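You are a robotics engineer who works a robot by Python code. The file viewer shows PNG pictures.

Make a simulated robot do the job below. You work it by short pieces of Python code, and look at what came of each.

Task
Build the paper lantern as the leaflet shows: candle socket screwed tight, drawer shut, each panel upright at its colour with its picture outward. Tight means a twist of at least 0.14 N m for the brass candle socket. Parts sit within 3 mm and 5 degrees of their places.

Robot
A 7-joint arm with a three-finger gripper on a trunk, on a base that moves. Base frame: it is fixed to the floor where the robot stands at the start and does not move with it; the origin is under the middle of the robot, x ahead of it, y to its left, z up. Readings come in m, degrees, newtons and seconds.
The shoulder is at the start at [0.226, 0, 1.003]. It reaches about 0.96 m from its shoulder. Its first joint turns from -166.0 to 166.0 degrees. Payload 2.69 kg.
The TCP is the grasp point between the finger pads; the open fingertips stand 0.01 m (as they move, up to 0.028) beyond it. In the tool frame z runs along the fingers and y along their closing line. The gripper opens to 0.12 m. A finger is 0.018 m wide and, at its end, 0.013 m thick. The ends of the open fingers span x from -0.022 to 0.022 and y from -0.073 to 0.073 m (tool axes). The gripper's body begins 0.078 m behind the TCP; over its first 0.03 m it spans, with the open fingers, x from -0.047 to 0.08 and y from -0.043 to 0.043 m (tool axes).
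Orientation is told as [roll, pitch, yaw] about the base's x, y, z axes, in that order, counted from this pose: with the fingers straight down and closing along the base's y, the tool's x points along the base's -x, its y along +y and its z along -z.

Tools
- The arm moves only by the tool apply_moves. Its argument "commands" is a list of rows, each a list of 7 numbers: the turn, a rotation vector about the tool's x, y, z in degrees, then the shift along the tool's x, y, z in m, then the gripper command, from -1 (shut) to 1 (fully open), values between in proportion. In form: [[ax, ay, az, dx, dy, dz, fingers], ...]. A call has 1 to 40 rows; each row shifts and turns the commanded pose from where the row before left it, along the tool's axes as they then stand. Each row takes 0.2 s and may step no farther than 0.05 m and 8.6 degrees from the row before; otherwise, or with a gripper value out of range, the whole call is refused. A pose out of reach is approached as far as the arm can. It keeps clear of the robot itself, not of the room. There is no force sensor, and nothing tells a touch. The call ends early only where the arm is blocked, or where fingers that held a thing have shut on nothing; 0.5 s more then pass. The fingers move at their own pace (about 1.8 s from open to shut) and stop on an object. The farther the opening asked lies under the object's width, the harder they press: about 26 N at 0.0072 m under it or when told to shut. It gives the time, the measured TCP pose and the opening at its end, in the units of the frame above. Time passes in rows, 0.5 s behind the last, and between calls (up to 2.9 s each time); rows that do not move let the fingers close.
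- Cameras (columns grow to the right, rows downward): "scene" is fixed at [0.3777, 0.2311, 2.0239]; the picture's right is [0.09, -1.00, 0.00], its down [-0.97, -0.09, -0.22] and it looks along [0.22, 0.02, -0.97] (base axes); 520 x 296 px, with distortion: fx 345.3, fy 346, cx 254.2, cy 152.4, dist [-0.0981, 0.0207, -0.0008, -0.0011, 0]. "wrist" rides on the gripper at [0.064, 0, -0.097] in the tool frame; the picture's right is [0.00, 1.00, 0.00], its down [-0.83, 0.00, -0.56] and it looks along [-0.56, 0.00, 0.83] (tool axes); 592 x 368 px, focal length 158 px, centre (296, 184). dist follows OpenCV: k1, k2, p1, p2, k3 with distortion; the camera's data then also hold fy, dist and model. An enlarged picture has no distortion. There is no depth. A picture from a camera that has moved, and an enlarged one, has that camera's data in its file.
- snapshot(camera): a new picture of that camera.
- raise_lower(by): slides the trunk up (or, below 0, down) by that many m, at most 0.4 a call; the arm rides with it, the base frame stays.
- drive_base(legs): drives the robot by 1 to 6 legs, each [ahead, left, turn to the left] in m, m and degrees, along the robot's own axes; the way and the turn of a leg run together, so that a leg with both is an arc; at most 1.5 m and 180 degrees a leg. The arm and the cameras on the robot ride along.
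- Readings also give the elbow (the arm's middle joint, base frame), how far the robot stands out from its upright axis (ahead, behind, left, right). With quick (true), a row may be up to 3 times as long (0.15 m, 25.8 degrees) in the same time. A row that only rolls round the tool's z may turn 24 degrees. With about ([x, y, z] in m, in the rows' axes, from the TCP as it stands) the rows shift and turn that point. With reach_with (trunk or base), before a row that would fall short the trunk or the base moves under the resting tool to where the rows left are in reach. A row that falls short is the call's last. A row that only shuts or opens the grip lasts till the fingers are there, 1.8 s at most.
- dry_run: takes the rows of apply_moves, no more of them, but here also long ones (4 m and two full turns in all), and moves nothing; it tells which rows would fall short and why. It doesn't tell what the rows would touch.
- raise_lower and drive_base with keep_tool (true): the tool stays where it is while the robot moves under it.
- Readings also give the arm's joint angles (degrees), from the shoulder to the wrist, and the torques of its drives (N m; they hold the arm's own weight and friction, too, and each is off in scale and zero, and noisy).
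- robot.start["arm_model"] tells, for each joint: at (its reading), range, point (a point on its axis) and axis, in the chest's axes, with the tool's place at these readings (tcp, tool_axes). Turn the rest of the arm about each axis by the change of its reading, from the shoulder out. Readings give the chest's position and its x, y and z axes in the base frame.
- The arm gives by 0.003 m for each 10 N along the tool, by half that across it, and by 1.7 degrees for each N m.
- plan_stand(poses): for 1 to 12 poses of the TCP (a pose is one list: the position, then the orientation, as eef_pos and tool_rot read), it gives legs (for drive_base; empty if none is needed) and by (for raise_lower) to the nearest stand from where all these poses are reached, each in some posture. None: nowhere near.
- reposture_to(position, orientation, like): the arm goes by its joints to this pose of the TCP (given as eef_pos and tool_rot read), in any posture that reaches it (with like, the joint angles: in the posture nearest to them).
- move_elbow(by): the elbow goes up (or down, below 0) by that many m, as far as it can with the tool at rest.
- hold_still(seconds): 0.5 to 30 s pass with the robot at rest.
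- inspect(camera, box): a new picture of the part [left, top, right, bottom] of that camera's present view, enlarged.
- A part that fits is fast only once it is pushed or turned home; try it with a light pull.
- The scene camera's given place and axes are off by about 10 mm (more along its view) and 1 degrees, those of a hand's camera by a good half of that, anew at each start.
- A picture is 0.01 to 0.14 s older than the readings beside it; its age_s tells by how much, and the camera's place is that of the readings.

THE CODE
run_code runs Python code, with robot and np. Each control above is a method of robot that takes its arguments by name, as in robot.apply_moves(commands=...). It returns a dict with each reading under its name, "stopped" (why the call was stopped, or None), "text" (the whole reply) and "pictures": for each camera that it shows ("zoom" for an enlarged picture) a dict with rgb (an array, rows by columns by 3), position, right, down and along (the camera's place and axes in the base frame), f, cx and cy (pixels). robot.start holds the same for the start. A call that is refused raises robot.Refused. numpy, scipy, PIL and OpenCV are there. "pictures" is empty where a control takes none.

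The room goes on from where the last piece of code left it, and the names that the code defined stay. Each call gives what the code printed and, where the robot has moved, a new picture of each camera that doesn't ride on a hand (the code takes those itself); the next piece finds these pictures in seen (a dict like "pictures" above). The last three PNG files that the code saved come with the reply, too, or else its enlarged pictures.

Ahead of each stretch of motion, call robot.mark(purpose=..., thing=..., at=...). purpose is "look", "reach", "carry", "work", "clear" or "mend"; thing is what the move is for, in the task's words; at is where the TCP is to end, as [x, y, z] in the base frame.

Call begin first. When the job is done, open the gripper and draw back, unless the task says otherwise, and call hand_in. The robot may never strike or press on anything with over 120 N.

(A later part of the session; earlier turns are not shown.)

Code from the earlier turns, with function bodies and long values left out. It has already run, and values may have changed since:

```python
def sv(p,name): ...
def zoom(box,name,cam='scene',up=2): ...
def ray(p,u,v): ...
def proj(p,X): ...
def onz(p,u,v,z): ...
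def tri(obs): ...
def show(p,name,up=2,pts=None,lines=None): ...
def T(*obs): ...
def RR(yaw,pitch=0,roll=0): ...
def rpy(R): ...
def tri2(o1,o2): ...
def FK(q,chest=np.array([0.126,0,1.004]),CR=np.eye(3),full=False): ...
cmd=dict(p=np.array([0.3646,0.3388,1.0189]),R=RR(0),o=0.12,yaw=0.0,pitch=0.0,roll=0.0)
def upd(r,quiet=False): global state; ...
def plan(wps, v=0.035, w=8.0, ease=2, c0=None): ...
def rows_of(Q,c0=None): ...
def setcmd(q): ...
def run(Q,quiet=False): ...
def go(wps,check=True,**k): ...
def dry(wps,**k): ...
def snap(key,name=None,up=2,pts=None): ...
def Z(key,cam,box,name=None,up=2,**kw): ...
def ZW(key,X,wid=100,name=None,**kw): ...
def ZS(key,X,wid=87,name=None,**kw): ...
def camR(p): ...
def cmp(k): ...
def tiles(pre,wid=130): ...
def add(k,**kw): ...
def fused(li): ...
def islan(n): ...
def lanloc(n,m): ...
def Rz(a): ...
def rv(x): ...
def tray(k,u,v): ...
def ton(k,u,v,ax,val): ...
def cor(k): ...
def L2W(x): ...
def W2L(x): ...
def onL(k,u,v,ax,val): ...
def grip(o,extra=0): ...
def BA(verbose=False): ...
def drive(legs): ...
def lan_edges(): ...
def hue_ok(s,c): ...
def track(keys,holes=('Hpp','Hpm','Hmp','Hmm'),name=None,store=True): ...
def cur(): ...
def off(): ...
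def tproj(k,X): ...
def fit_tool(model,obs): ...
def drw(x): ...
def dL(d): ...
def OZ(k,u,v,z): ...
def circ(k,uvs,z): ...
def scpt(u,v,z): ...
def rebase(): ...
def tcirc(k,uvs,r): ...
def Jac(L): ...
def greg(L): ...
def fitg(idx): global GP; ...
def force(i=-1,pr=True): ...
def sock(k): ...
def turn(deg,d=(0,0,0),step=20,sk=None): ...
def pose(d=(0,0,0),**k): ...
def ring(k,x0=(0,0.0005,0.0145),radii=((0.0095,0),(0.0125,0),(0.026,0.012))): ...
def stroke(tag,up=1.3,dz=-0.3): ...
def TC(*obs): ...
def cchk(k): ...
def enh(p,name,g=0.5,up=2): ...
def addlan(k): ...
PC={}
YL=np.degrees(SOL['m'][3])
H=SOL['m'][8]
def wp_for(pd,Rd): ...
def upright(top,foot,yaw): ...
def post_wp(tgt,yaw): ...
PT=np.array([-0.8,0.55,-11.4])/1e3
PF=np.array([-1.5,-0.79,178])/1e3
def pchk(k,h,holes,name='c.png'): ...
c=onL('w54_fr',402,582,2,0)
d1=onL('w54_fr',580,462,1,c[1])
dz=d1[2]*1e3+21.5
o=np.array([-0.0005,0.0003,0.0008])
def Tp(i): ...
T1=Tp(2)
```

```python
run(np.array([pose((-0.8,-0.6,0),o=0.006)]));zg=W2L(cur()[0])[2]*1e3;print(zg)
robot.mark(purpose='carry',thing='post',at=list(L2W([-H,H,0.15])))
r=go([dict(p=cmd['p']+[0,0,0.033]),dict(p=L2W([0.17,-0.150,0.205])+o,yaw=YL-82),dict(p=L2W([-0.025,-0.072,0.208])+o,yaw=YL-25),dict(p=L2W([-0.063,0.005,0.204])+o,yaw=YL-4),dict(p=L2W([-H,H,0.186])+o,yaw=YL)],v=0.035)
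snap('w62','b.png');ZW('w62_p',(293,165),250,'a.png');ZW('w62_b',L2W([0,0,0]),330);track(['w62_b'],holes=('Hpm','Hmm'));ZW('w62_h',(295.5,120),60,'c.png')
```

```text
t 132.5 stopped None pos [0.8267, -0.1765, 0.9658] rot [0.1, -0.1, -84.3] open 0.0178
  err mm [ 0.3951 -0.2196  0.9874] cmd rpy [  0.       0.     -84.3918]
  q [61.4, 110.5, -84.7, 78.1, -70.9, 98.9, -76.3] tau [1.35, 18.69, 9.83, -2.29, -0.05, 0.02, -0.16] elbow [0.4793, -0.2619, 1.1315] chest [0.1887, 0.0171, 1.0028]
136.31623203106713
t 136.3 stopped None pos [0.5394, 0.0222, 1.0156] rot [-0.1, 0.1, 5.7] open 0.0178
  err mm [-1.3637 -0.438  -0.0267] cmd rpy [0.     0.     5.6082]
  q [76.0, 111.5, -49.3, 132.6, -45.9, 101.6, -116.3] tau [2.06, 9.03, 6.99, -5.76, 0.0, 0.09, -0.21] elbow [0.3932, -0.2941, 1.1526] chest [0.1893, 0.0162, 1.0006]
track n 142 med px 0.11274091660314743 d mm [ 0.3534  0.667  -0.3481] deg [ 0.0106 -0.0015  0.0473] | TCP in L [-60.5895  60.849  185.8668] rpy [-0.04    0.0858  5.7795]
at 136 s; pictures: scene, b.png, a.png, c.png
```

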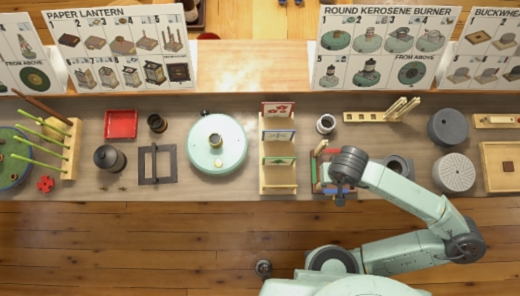

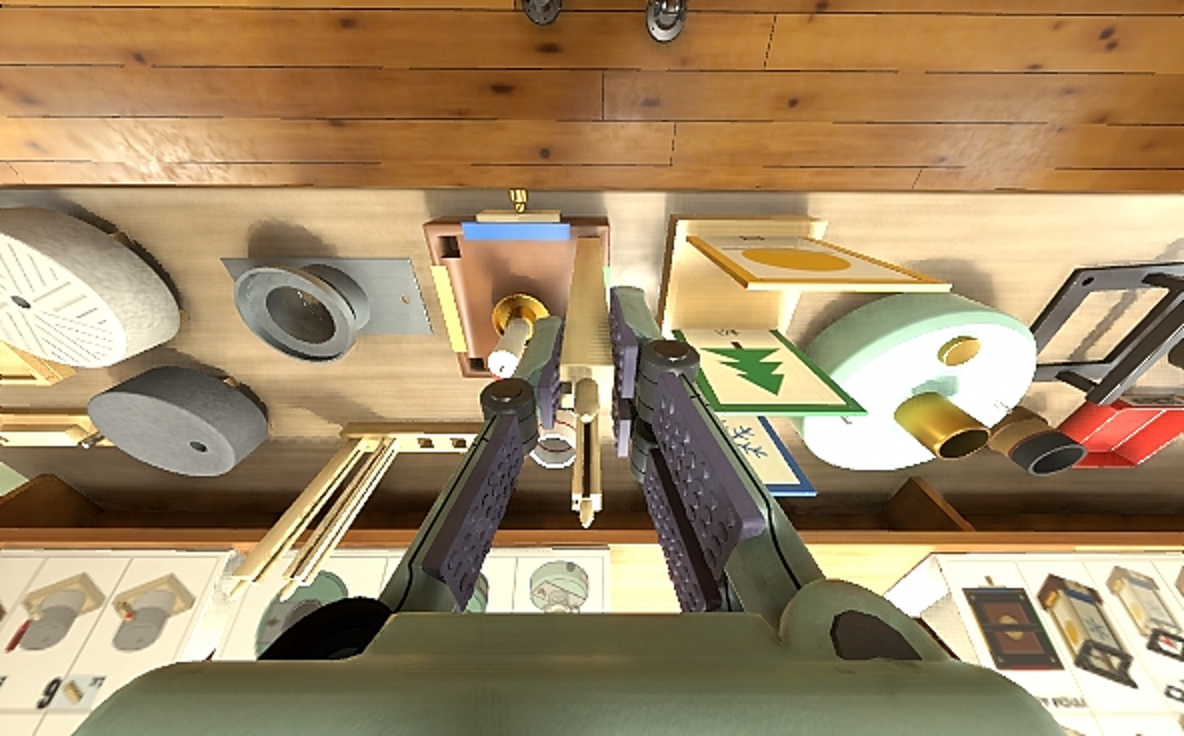

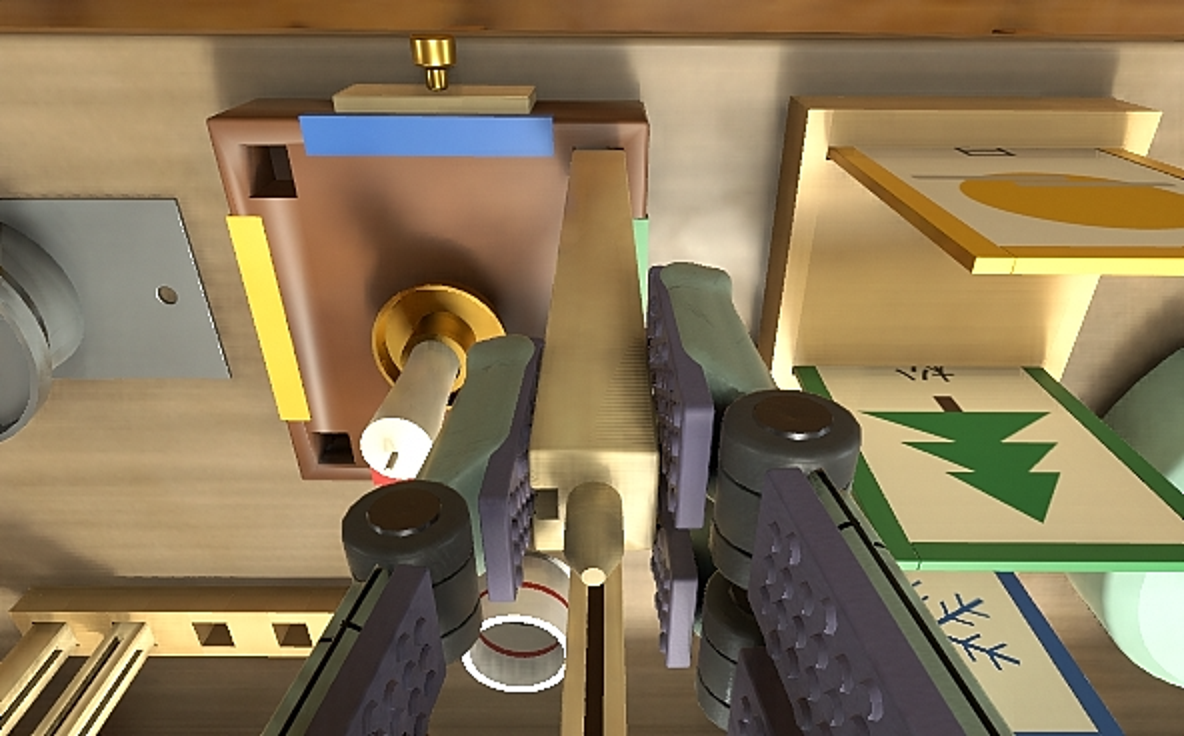

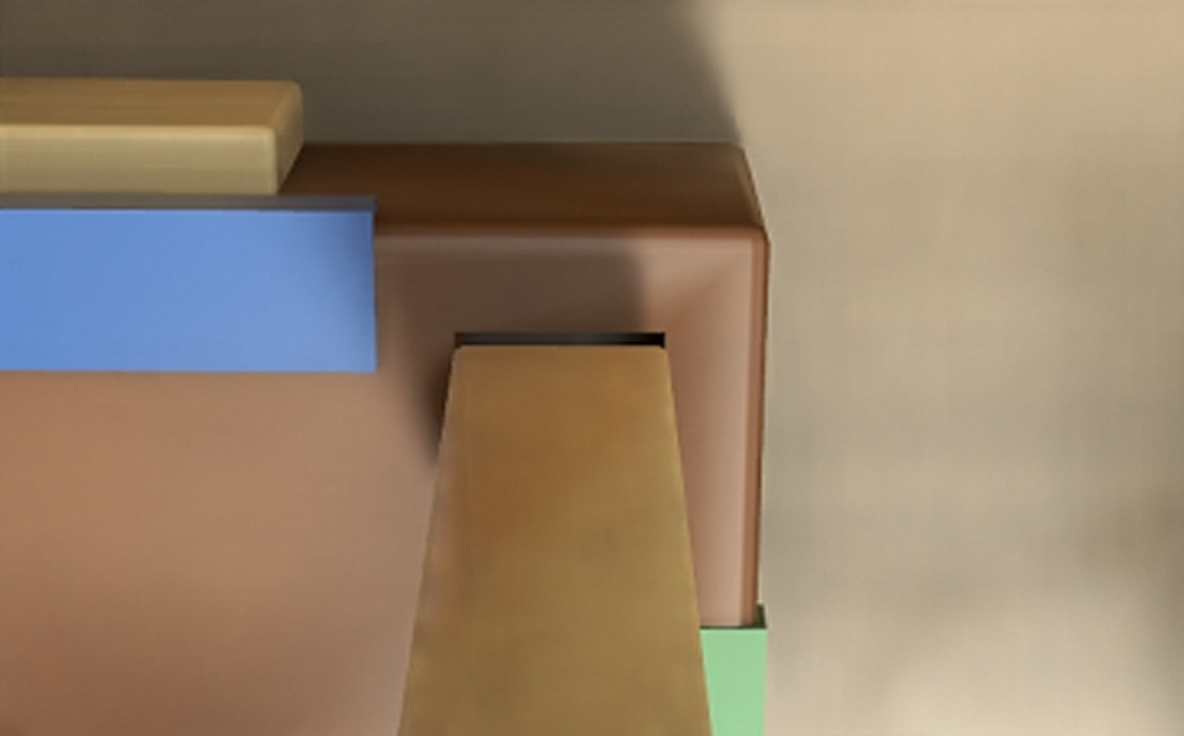

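```python
def post_in_hand(k,foot,top,zg):
    global PF,PT
    PF=np.mean([ton(k+'_h',*c,2,(zg+42.1)/1e3) for c in foot],0)+[-0.00845,0,0];PT=np.mean([ton(k+'_p',*c,2,(zg-147.3)/1e3) for c in top],0)+[-0.009,0,0]
    p,R=cur();print('PF',PF*1e3,'PT',PT*1e3,'foot',W2L(p+R@PF)*1e3,'top',W2L(p+R@PT)*1e3)
post_in_hand('w62',[(454,346),(667,347)],[(530,450),(661,450)],zg)
print('hole',[onL('w62_h',*c,2,0)*1e3 for c in [(455,332),(665,333)]])
ZW('w62_y',(410,135),160);ZW('w62_g',(385,205),150);ZW('w62_posts',(160,260),150)
r=go([post_wp([-60.05,60.1,5],YL),post_wp([-60.05,60.1,1.5],YL)],v=0.004,ease=0)
pchk('w63',0,('Hpm','Hmm'))
```

```text
PF [  0.3585  -0.6476 178.4162] PT [ -0.7433   0.5481 -10.9838] foot [-61.2128  60.0748   7.4518] top [-59.8314  61.4071 196.8491]
hole [array([-69.3039,  50.8354,   0.    ]), array([-69.3276,  69.039 ,   0.    ])]
t 137.1 stopped None pos [0.5408, 0.0217, 1.0102] rot [0.6, -0.4, 5.2] open 0.0178
  err mm [0.0555 0.2976 0.5243] cmd rpy [ 0.403  -0.4179  5.4352]
  q [76.6, 110.5, -49.5, 133.5, -46.8, 100.8, -116.0] tau [1.66, 9.04, 6.67, -5.07, -0.13, -0.03, -0.22] elbow [0.3915, -0.2957, 1.1473] chest [0.1892, 0.0163, 1.0007]
  push on world (L frame) F [-0.1 -1.  -1.4] M [ 0.23 -0.04  0.05]
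track n 137 med px 0.10171890646500552 d mm [ 0.2052  0.2461 -0.4678] deg [ 0.0061 -0.0001  0.0467] | TCP in L [-60.3638  59.6559 180.0876] rpy [ 0.5817 -0.4527  5.2407]
foot [-59.3052  60.8128   1.6767] top [-59.7045  60.0883 191.0819]
at 137 s; pictures: scene, c.png
```

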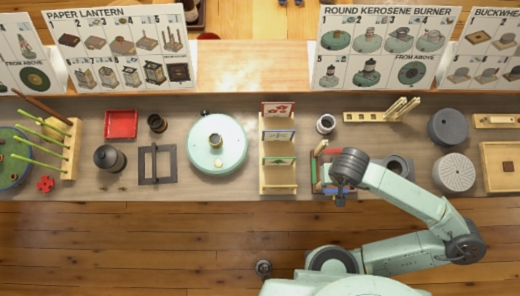

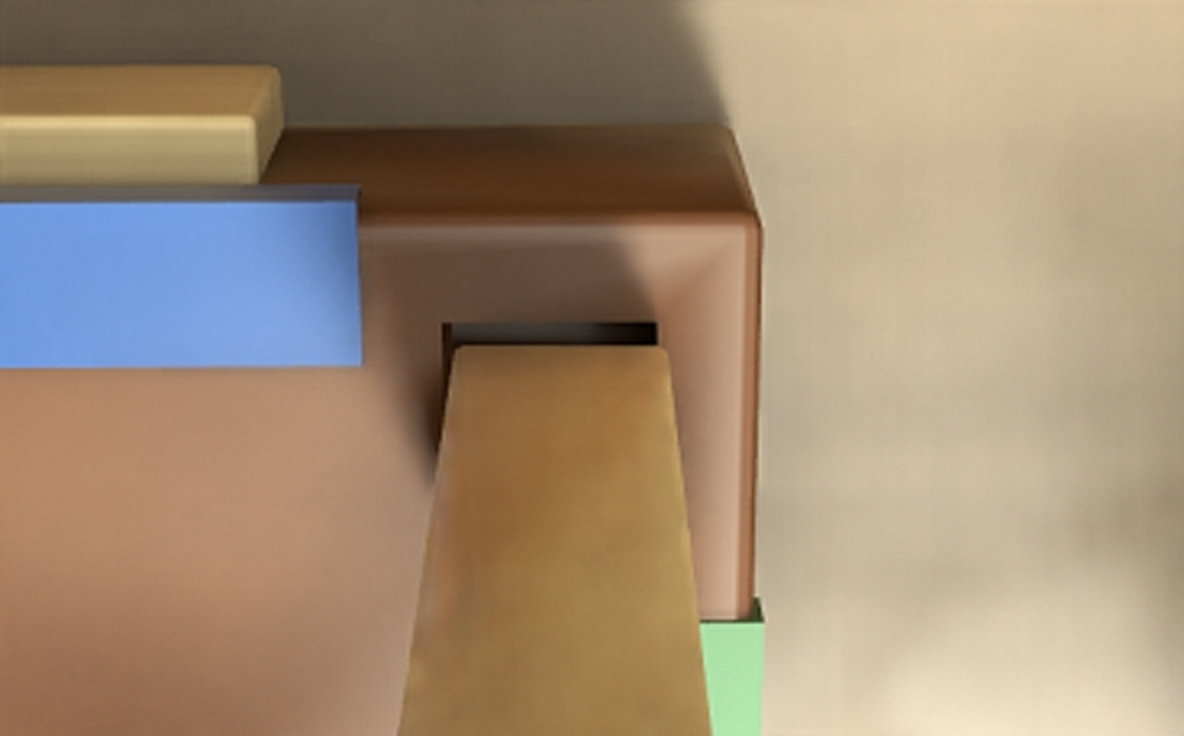

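```python
y_=cmd['yaw']+0.25
r=run(np.array([pose((-0.85,-0.75,0),yaw=y_),pose((-0.85,-0.75,-2),yaw=y_),pose((-0.85,-0.75,-4.2),yaw=y_)]))
pchk('w64',0,('Hpm','Hmm'))
```

```text
t 138.0 stopped None pos [0.5401, 0.0205, 1.0051] rot [0.7, -0.4, 5.7] open 0.0178
  err mm [ 0.1281 -0.073  -0.3757] cmd rpy [ 0.403  -0.4179  5.6852]
  q [76.7, 109.9, -49.7, 134.2, -47.1, 100.8, -116.3] tau [1.75, 9.09, 6.66, -5.06, -0.16, -0.08, -0.18] elbow [0.3895, -0.2989, 1.1442] chest [0.1892, 0.0163, 1.0007]
  push on world (L frame) F [-0.  -1.  -1.5] M [ 0.26 -0.08  0.01]
track n 138 med px 0.10461964633999542 d mm [-0.2166 -0.3547  0.3055] deg [-0.0135  0.007   0.0231] | TCP in L [-61.8139  58.2988 176.5109] rpy [ 0.6146 -0.4035  5.7467]
foot [-60.9189  59.5672  -1.9001] top [-61.149   58.7307 187.5049]
at 138 s; pictures: scene, c.png
```

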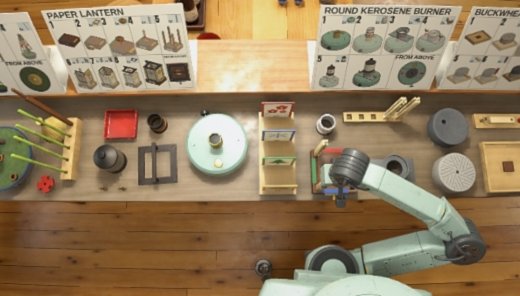

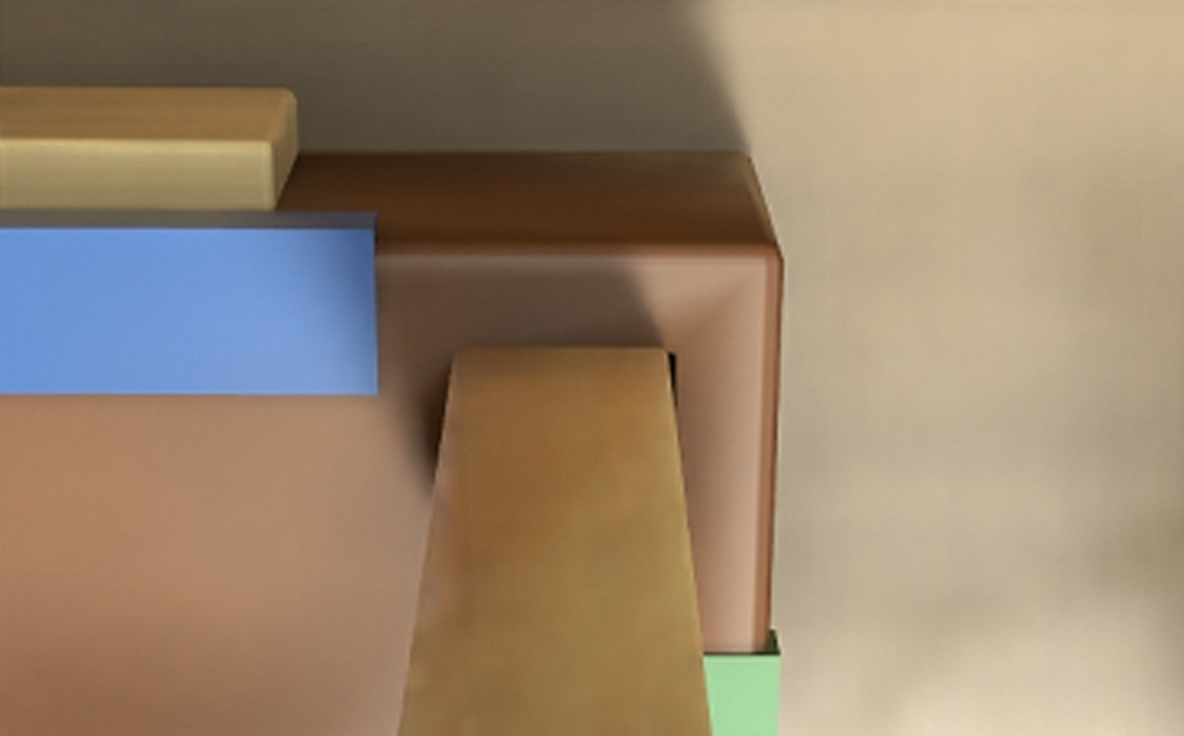

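```python
robot.mark(purpose='work',thing='post',at=list(L2W([-H,H,0.15])))
r=go([post_wp([-60.2,59.95,-3],YL),post_wp([-60.2,59.95,-7],YL)],v=0.003,ease=0);pchk('w65',0,('Hpm','Hmm'))
if force(pr=False)[2]>-6:
    r=go([post_wp([-60.15,60,-27],YL),post_wp([-60.15,60,-32.5],YL)],v=0.006,ease=1);pchk('w66',0,('Hpm','Hmm'));ZW('w66_p',(293,165),250,'a.png')
```

```text
t 138.7 stopped None pos [0.5403, 0.0213, 1.0008] rot [0.0, -0.4, 5.8] open 0.0178
  err mm [-0.4873 -0.5311  0.4193] cmd rpy [ 0.1501 -0.3479  5.5457]
  q [76.3, 110.0, -50.5, 134.7, -47.8, 100.4, -116.0] tau [2.05, 9.08, 6.48, -5.15, -0.33, 0.11, -0.23] elbow [0.3917, -0.2984, 1.1429] chest [0.1892, 0.0163, 1.0007]
  push on world (L frame) F [ 0.5 -2.2 -1.7] M [ 0.31 -0.03  0.06]
track n 129 med px 0.10964055403917566 d mm [-0.0687  0.1276  0.1054] deg [0.0018 0.0036 0.0006] | TCP in L [-60.8107  59.4668 171.439 ] rpy [ 0.0609 -0.409   5.8109]
foot [-59.8941  59.0119  -6.9758] top [-60.1477  60.0057 182.4284]
t 140.3 stopped None pos [0.5411, 0.0222, 0.9796] rot [0.6, -0.3, 5.2] open 0.0178
  err mm [0.3366 0.3166 4.7425] cmd rpy [ 0.4506 -0.2709  5.3423]
  q [76.4, 108.3, -53.2, 137.2, -50.4, 98.4, -114.9] tau [1.16, 8.94, 4.05, -2.91, -0.35, -0.29, -0.09] elbow [0.3929, -0.2989, 1.1348] chest [0.1883, 0.0175, 1.0015]
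  push on world (L frame) F [  2.7   1.  -12. ] M [-0.08  0.29 -0.08]
track n 132 med px 0.1253054321534312 d mm [-0.0558 -0.1602  0.3669] deg [-0.0068 -0.0056  0.0135] | TCP in L [-59.9715  59.9139 149.7197] rpy [ 0.5198 -0.4051  5.193 ]
foot [-59.0615  60.8785 -28.6931] top [-59.3026  60.3575 160.713 ]
at 140 s; pictures: scene, c.png, a.png
```

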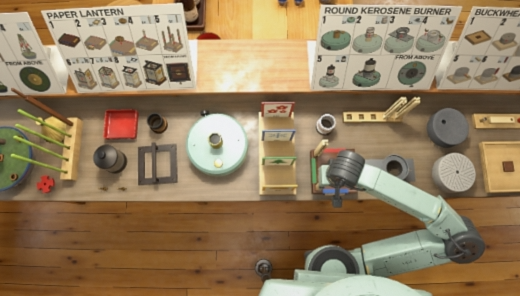

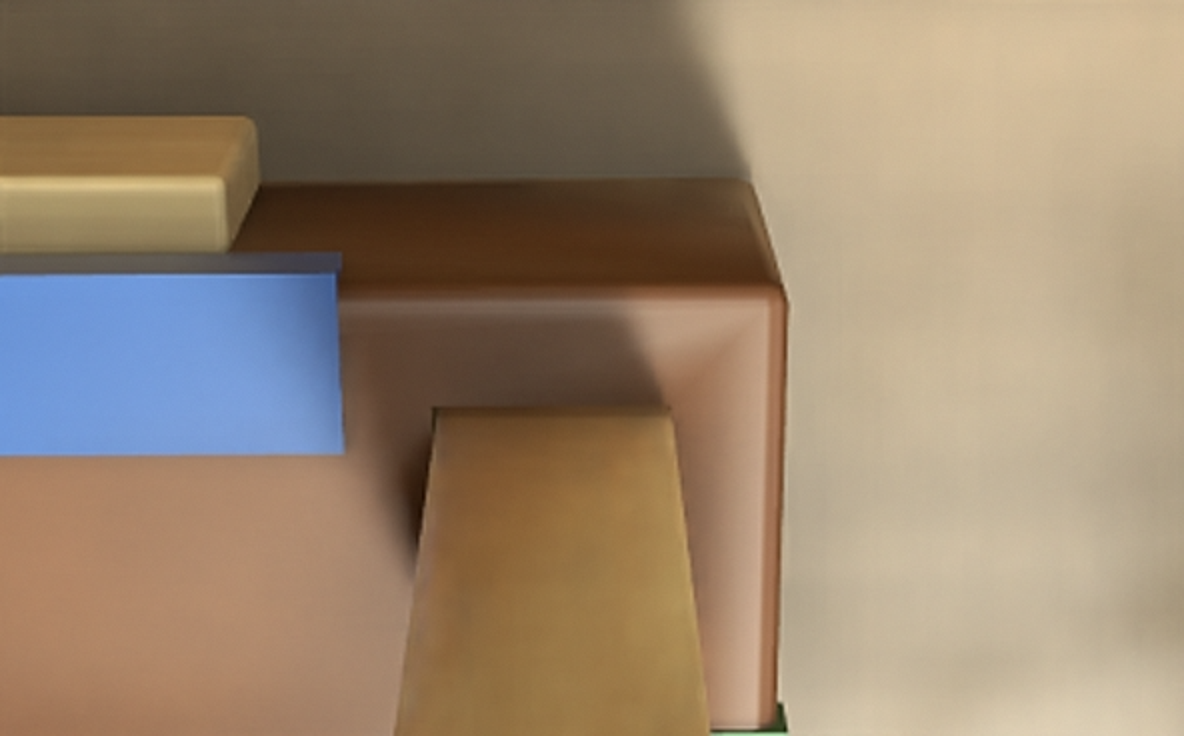

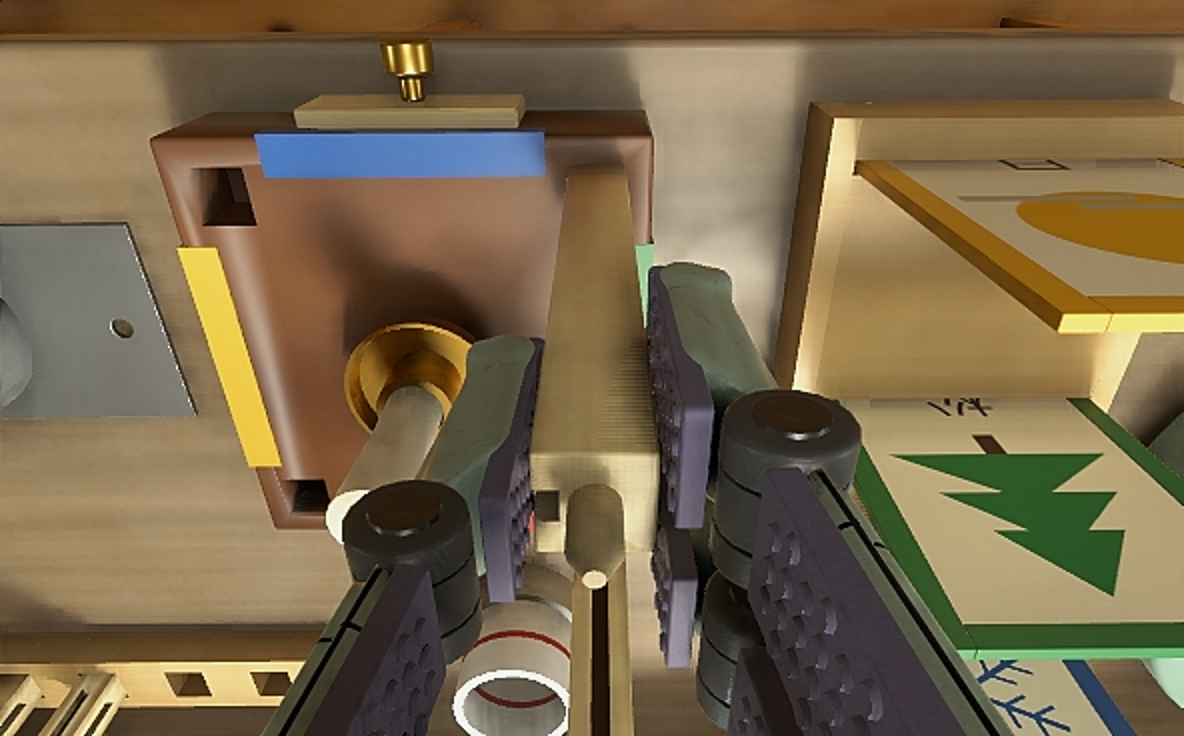

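```python
robot.mark(purpose='clear',thing='post',at=list(L2W([-0.03,0.06,0.2])))
run(np.array([pose((0,0,4.0)),pose((0,0,4.0),o=0.036)]))
T1=Tp(3)+dL([-0.7,-0.3,0])
robot.mark(purpose='reach',thing='post',at=list(T1))
r=go([dict(p=cmd['p']+dL([25,-1,48])),dict(p=T1+dL([-6,62,45])+o,pitch=0,roll=0,yaw=YL-88),dict(p=T1+dL([0,8,10])+o,yaw=YL-90),dict(p=T1+o)],v=0.035)
snap('w67','a.png');ZW('w67_p',(293,165),250,'b.png');print(W2L(cur()[0]),rpy(cur()[1]));force()
ZS('s67_base',L2W([0,0,0.08]),100,'c.png')
```

```text
t 141.2 stopped None pos [0.5414, 0.0223, 0.9795] rot [0.6, -0.3, 5.2] open 0.0364
  err mm [0.6366 0.4166 0.6425] cmd rpy [ 0.4506 -0.2709  5.3423]
  q [76.4, 108.3, -53.1, 137.2, -50.4, 98.5, -114.9] tau [1.68, 9.19, 6.92, -4.81, -0.08, 0.01, -0.18] elbow [0.3984, -0.3008, 1.1326] chest [0.1888, 0.0176, 1.0012]
t 145.2 stopped None pos [0.8319, -0.2222, 0.9624] rot [-0.2, 0.0, -84.2] open 0.0364
  err mm [ 0.8118 -0.2075 -2.2602] cmd rpy [  0.       0.     -84.3918]
  q [61.7, 110.1, -86.2, 71.7, -72.0, 99.9, -83.4] tau [1.85, 19.7, 9.43, -1.87, -0.16, -0.07, -0.11] elbow [0.4824, -0.2632, 1.1309] chest [0.1897, 0.0164, 1.0013]
[ 0.2055 -0.2112  0.1346] [ -0.282   -0.1027 -84.2639]
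  push on world (L frame) F [-1.1  0.3 -0.7] M [-0.1  -0.29 -0.06]
at 145 s; pictures: scene, a.png, b.png, c.png
```

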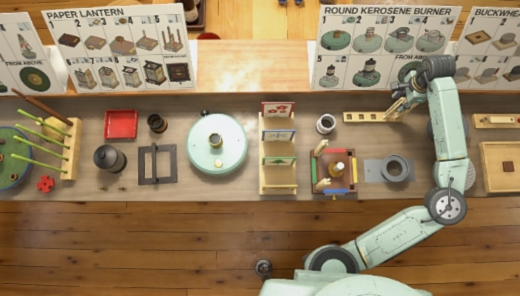

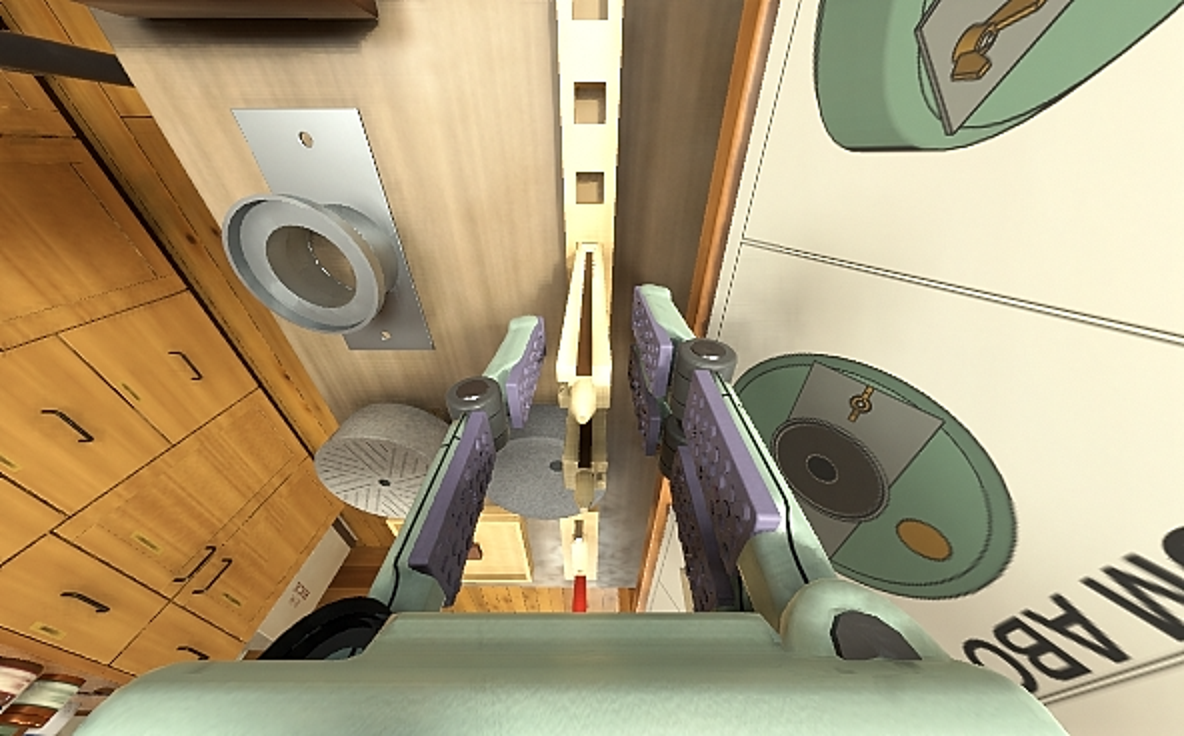

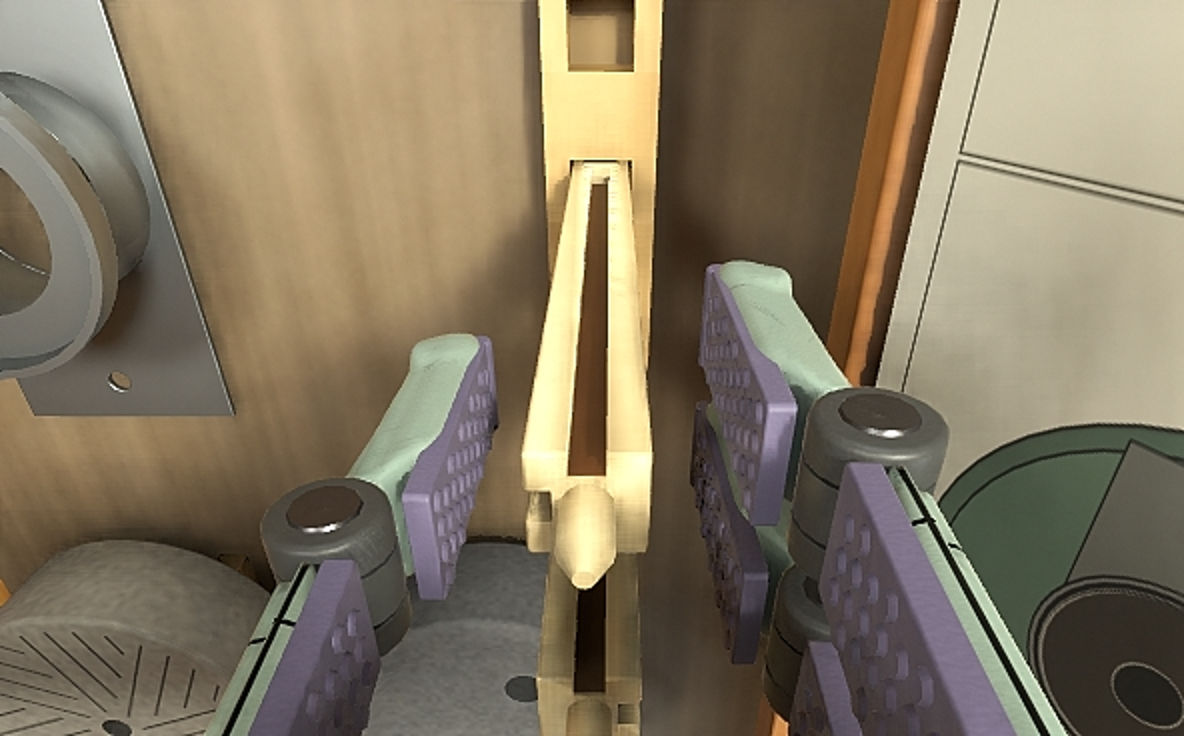

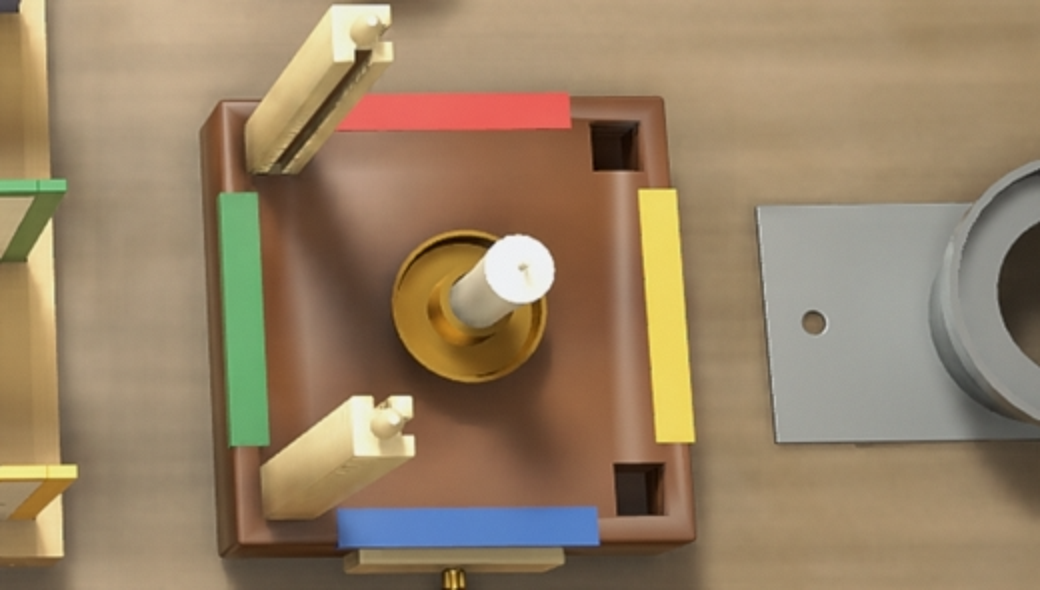

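```python
run(np.array([pose((-0.5,0,0),o=0.006)]));zg=W2L(cur()[0])[2]*1e3;print(zg)
robot.mark(purpose='carry',thing='post',at=list(L2W([H,-H,0.15])))
r=go([dict(p=cmd['p']+[0,0,0.033]),dict(p=L2W([0.185,-0.19,0.203])+o),dict(p=L2W([0.075,-0.075,0.205])+o),dict(p=L2W([H,-H,0.184])+o,roll=0.3)],v=0.03)
snap('w68','b.png');ZW('w68_p',(293,165),250,'a.png');ZW('w68_b',L2W([0,0,0]),330);track(['w68_b'],holes=('Hmm',));ZW('w68_h',(295.5,120),60,'c.png')
```

```text
t 146.2 stopped None pos [0.8308, -0.2219, 0.9635] rot [-0.2, -0.1, -84.2] open 0.0184
  err mm [ 0.2094  0.1414 -1.1602] cmd rpy [  0.       0.     -84.3918]
  q [61.9, 110.1, -86.1, 72.0, -72.0, 99.9, -83.3] tau [1.36, 19.61, 9.58, -2.26, -0.1, 0.04, -0.19] elbow [0.4776, -0.2613, 1.1289] chest [0.1898, 0.0165, 1.0013]
134.33975106336626
t 149.0 stopped None pos [0.6718, -0.0854, 1.0126] rot [0.0, 0.0, -84.3] open 0.0184
  err mm [-0.2606 -0.2209 -1.0267] cmd rpy [  0.3      0.     -84.3918]
  q [78.3, 114.7, -67.0, 110.8, -58.3, 100.6, -55.0] tau [1.81, 11.74, 9.25, -4.2, -0.01, 0.05, -0.19] elbow [0.3886, -0.2938, 1.1646] chest [0.1889, 0.0172, 1.0019]
track n 222 med px 0.12433689367568694 d mm [ 0.5901  0.2387 -0.0433] deg [ 0.0193 -0.0189  0.0599] | TCP in L [ 59.9273 -59.1033 184.4351] rpy [  0.0005   0.0069 -84.2377]
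at 149 s; pictures: scene, b.png, a.png, c.png
```

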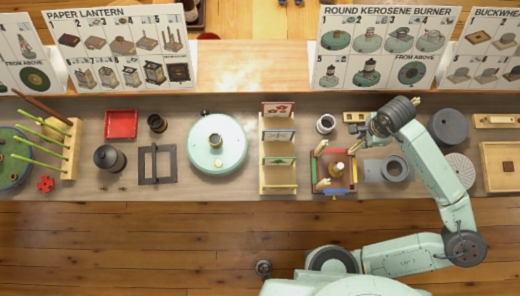

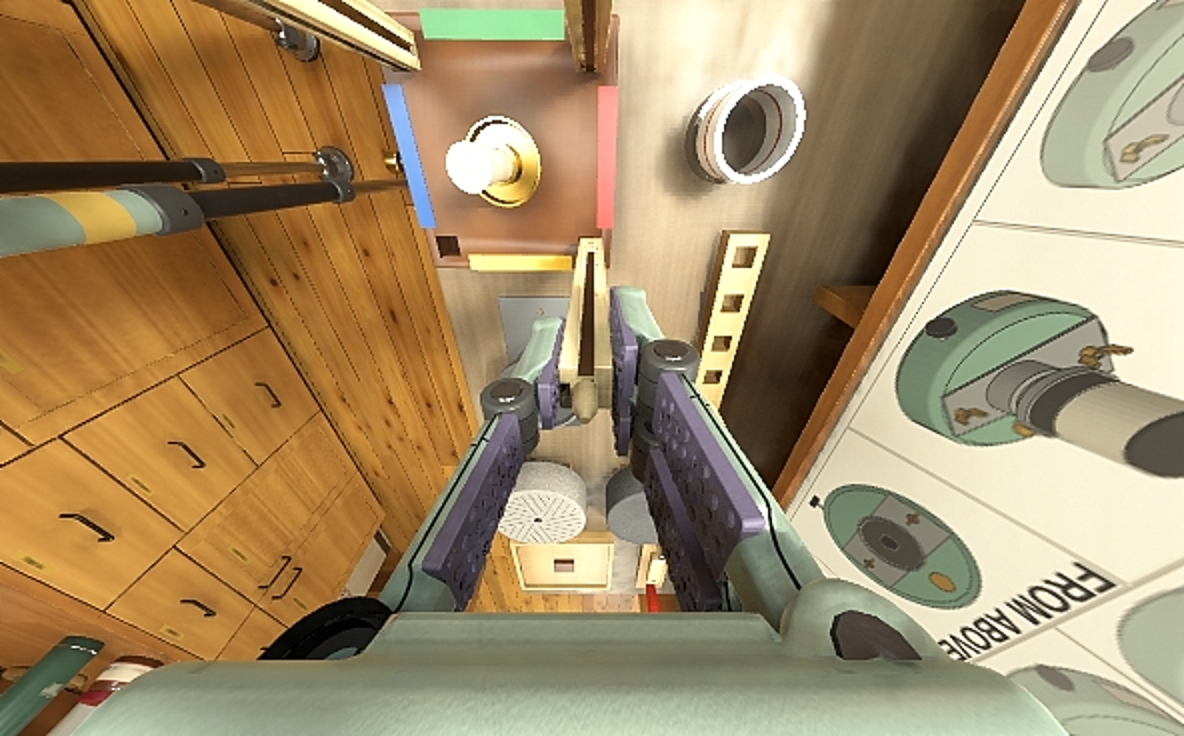

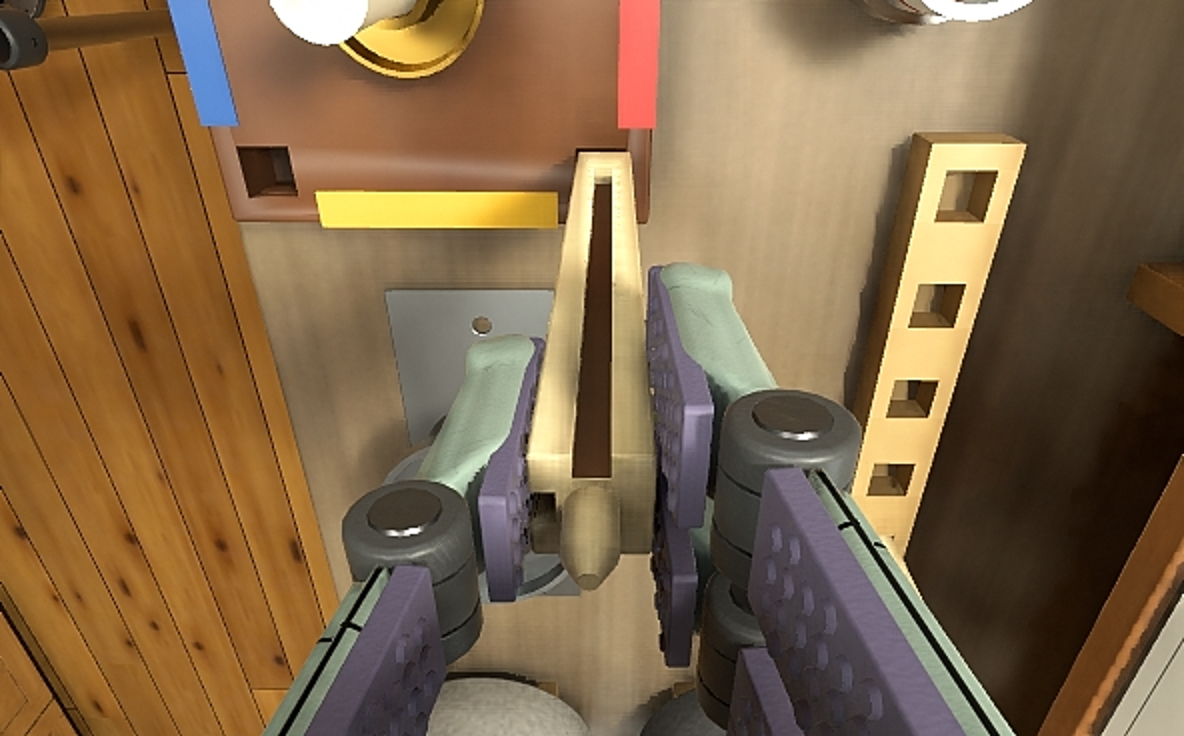

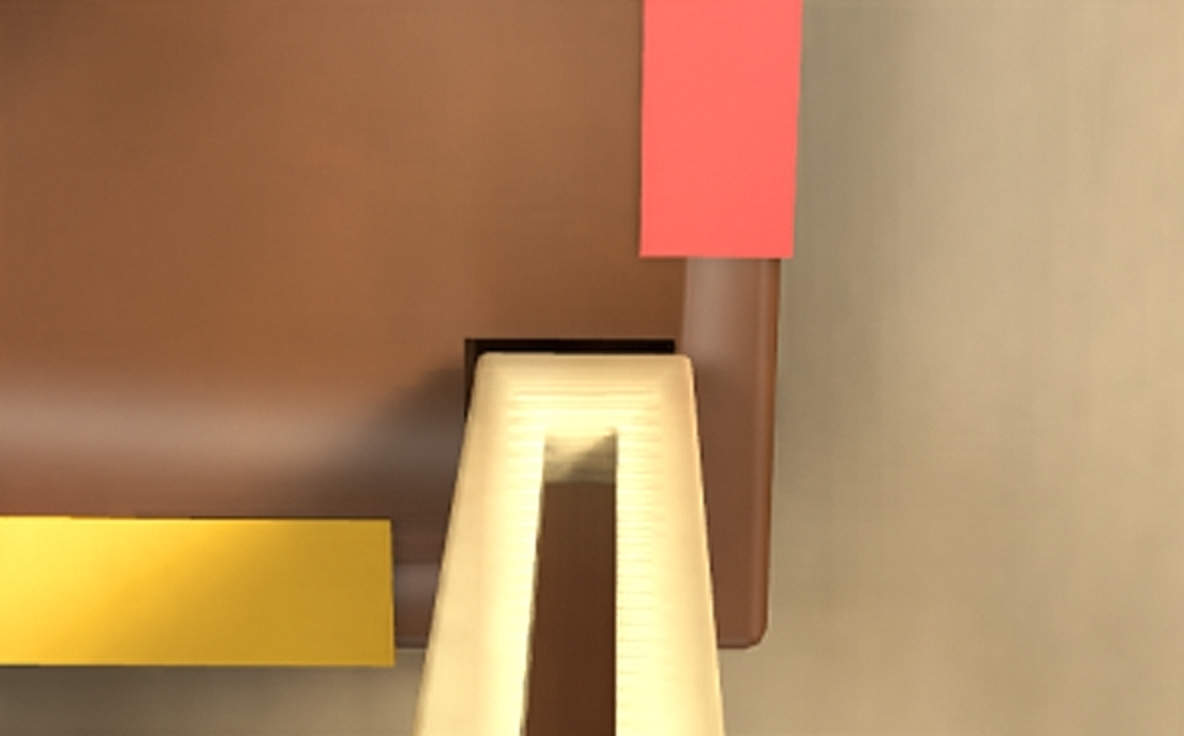

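```python
post_in_hand('w68',[(477,353),(692,354)],[(527,453),(659,454)],zg)
print('hole',[onL('w68_h',*c,2,0)*1e3 for c in [(466,338),(675,340)]])
def foot_wp(tgt):
    p,R=cur();return dict(p=cmd['p']+L2W(np.array(tgt)/1e3)-(p+R@PF))
r=go([foot_wp([60.05,-60.0,4.5]),foot_wp([60.05,-60.0,1.0])],v=0.004,ease=0)
pchk('w69',0,('Hmm',))
```

```text
PF [  0.2065   1.3868 176.4398] PT [ -0.0139   0.2441 -12.9602] foot [ 61.3151 -58.8718   7.9954] top [ 60.1714 -59.1181 197.3954]
hole [array([ 51.0481, -50.8377,   0.    ]), array([ 69.0924, -50.904 ,  -0.    ])]
t 149.8 stopped None pos [0.6718, -0.0857, 1.0055] rot [-0.1, 0.1, -84.3] open 0.0184
  err mm [ 0.8882  0.7255 -1.1313] cmd rpy [  0.3      0.     -84.3918]
  q [78.5, 114.1, -67.5, 111.7, -58.8, 100.0, -54.8] tau [1.96, 11.91, 9.51, -3.75, -0.14, -0.1, -0.11] elbow [0.3845, -0.2924, 1.1604] chest [0.189, 0.0171, 1.0019]
  push on world (L frame) F [-1.4 -0.4 -0.4] M [ 0.16 -0.37 -0.06]
track n 200 med px 0.09195653245254862 d mm [ 0.3085  0.1258 -0.1244] deg [ 0.0076 -0.0227  0.0071] | TCP in L [ 59.1435 -60.1687 177.1124] rpy [ -0.0651   0.0197 -84.2449]
foot [ 60.3293 -59.8986   0.6713] top [ 59.4025 -60.1864 190.0724]
at 150 s; pictures: scene, c.png
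```

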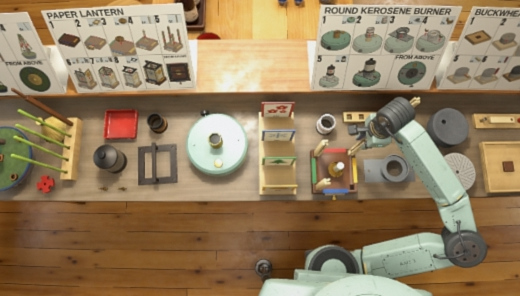

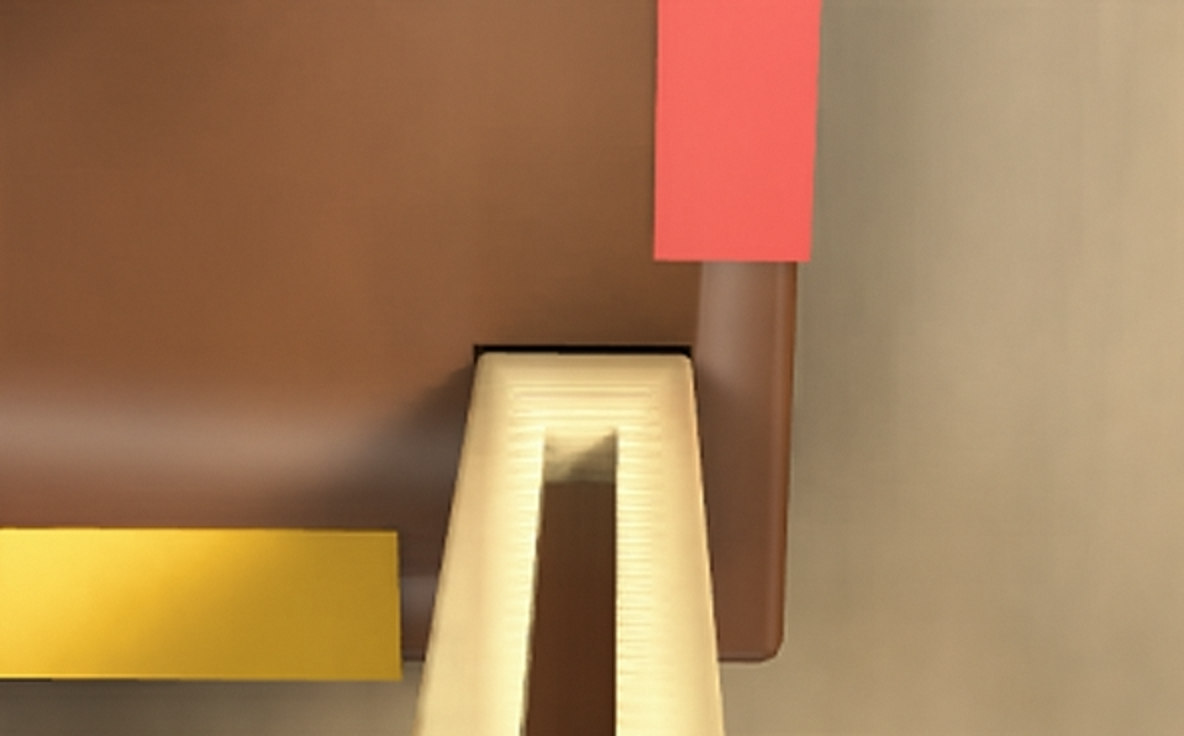

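```python
robot.mark(purpose='work',thing='post',at=list(L2W([H,-H,0.148])))
r=go([dict(p=cmd['p']+dL([0,0,-6]))],v=0.003,ease=0)
if force()[2]>-5:
    r=go([dict(p=cmd['p']+dL([0.4,0,-22]),roll=0.15),dict(p=cmd['p']+dL([0.4,0,-27]))],v=0.006,ease=1);pchk('w70',0,('Hmm',));ZW('w70_p',(293,165),250,'a.png')
```

```text
t 150.5 stopped None pos [0.6711, -0.0864, 0.9989] rot [0.1, 0.0, -84.3] open 0.0184
  err mm [ 0.1882  0.0255 -1.7313] cmd rpy [  0.3      0.     -84.3918]
  q [78.7, 113.6, -67.9, 112.4, -59.5, 99.4, -54.6] tau [1.63, 11.95, 9.58, -4.13, -0.24, -0.32, -0.22] elbow [0.3851, -0.2941, 1.1574] chest [0.1888, 0.0172, 1.0019]
  push on world (L frame) F [ 0.5 -0.6  0.1] M [ 0.24 -0.16  0.05]
t 152.0 stopped None pos [0.6727, -0.0857, 0.9778] rot [0.4, 0.1, -84.3] open 0.0184
  err mm [1.3901 0.6864 4.1687] cmd rpy [  0.15     0.     -84.3918]
  q [78.8, 112.0, -69.9, 114.7, -61.6, 97.3, -53.9] tau [1.71, 10.09, 6.03, -2.21, -0.14, 0.03, -0.23] elbow [0.3863, -0.2987, 1.1466] chest [0.1884, 0.0173, 1.0022]
  push on world (L frame) F [  0.3  -1.1 -10.1] M [0.23 0.13 0.06]
track n 196 med px 0.1176860349461385 d mm [ 0.1025  0.1531 -0.2455] deg [-0.001  -0.0277  0.019 ] | TCP in L [ 59.8269 -59.8112 148.8394] rpy [  0.4373   0.0295 -84.2339]
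foot [ 62.5594 -59.5065 -27.5845] top [ 59.9722 -59.8313 161.8011]
at 152 s; pictures: scene, c.png, a.png
```

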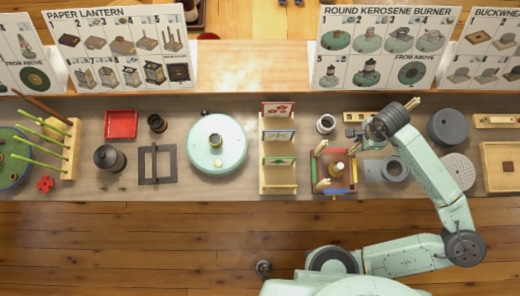

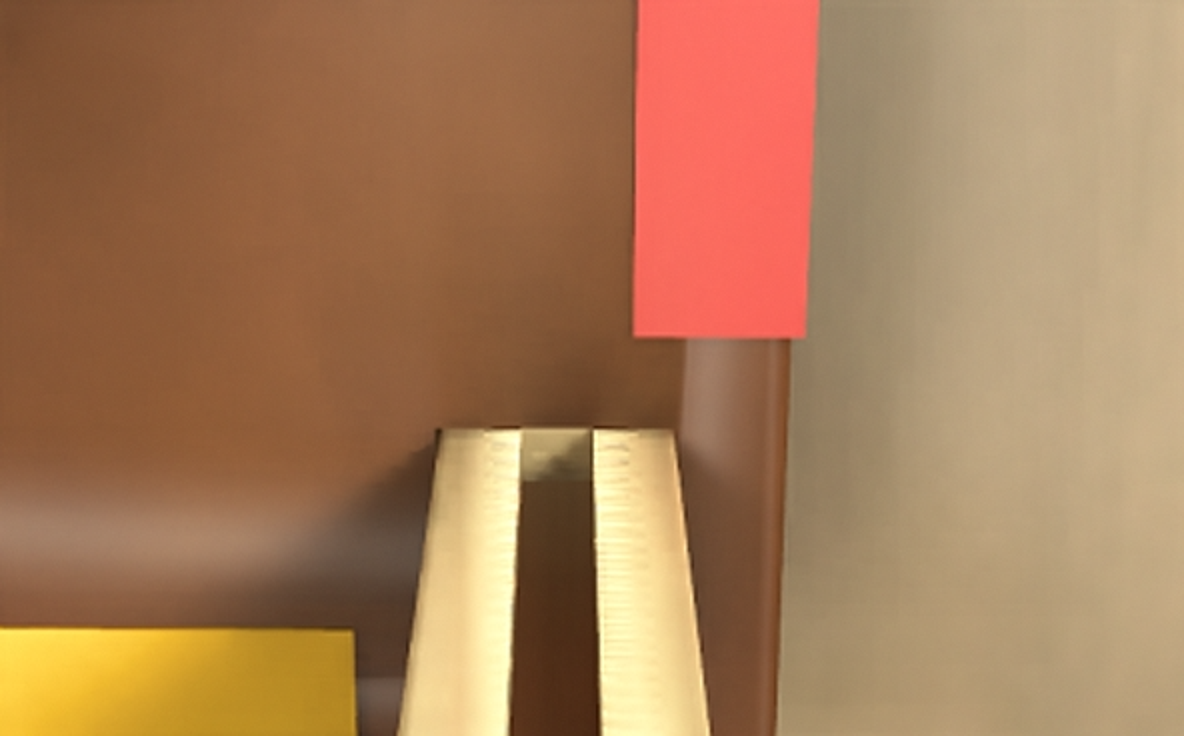

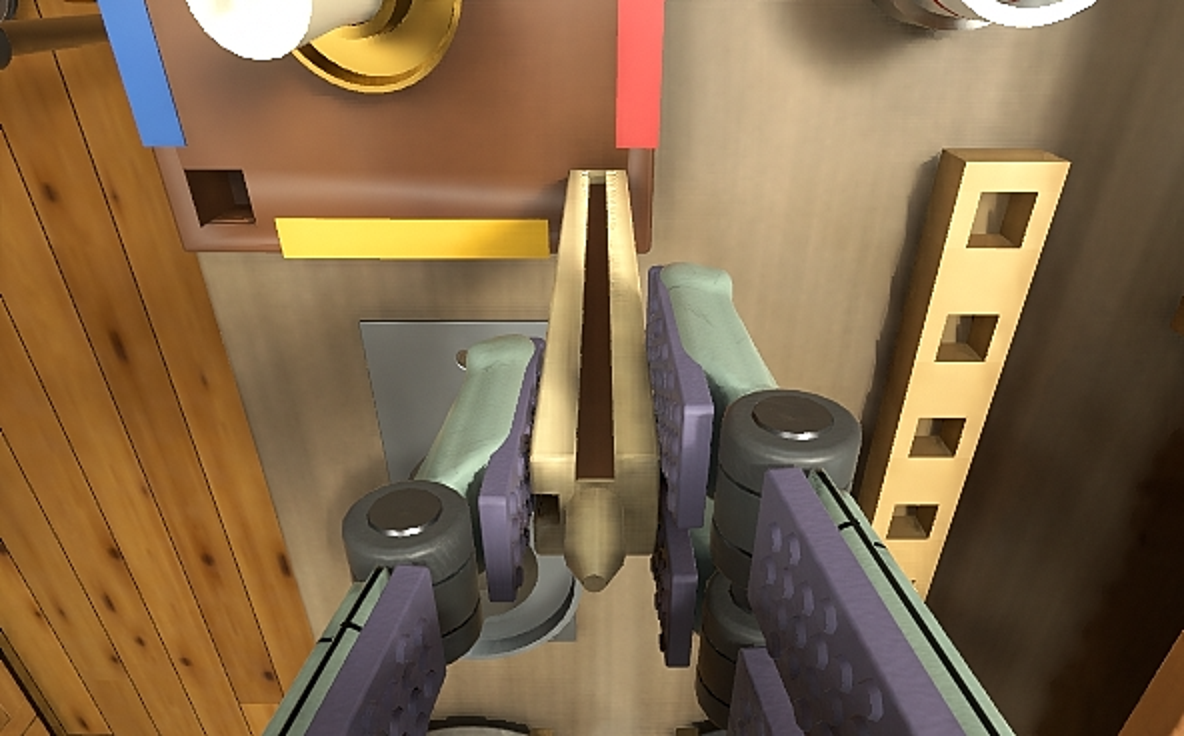

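```python
robot.mark(purpose='clear',thing='post',at=list(L2W([0.06,-0.1,0.18])))
run(np.array([pose((0,0,3.6)),pose((0,0,3.6),o=0.036)]))
T1=Tp(4)+dL([-1.2,-0.3,0])
robot.mark(purpose='reach',thing='post',at=list(T1))
r=go([dict(p=cmd['p']+dL([2,-36,36])),dict(p=T1+dL([-4,52,42])+o,pitch=0,roll=0.3),dict(p=T1+dL([0,8,10])+o,yaw=YL-90),dict(p=T1+o)],v=0.035)
snap('w71','a.png');ZW('w71_p',(293,165),250,'b.png');print(W2L(cur()[0]),rpy(cur()[1]));force()
```

```text
t 152.9 stopped None pos [0.6705, -0.0847, 0.9763] rot [-0.1, 0.1, -84.2] open 0.0363
  err mm [-0.8099  1.6864 -0.9313] cmd rpy [  0.15     0.     -84.3918]
  q [78.7, 112.0, -70.1, 114.7, -61.4, 97.5, -53.9] tau [1.32, 12.78, 9.24, -3.82, -0.04, 0.11, -0.17] elbow [0.3863, -0.2987, 1.1466] chest [0.1889, 0.0172, 1.0018]
t 155.5 stopped None pos [0.8352, -0.2687, 0.9632] rot [0.1, 0.0, -84.3] open 0.0363
  err mm [-0.2099 -0.5864 -1.3058] cmd rpy [  0.3      0.     -84.3918]
  q [61.4, 107.0, -83.6, 64.4, -77.0, 102.8, -90.2] tau [1.87, 20.79, 9.07, -1.04, -0.15, -0.09, -0.12] elbow [0.4847, -0.2702, 1.1105] chest [0.1889, 0.0172, 1.0019]
[ 0.2042 -0.2581  0.1349] [  0.094    0.0084 -84.2726]
  push on world (L frame) F [-1.1  0.4 -0.9] M [-0.13 -0.3  -0.05]
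at 156 s; pictures: scene, a.png, b.png
```

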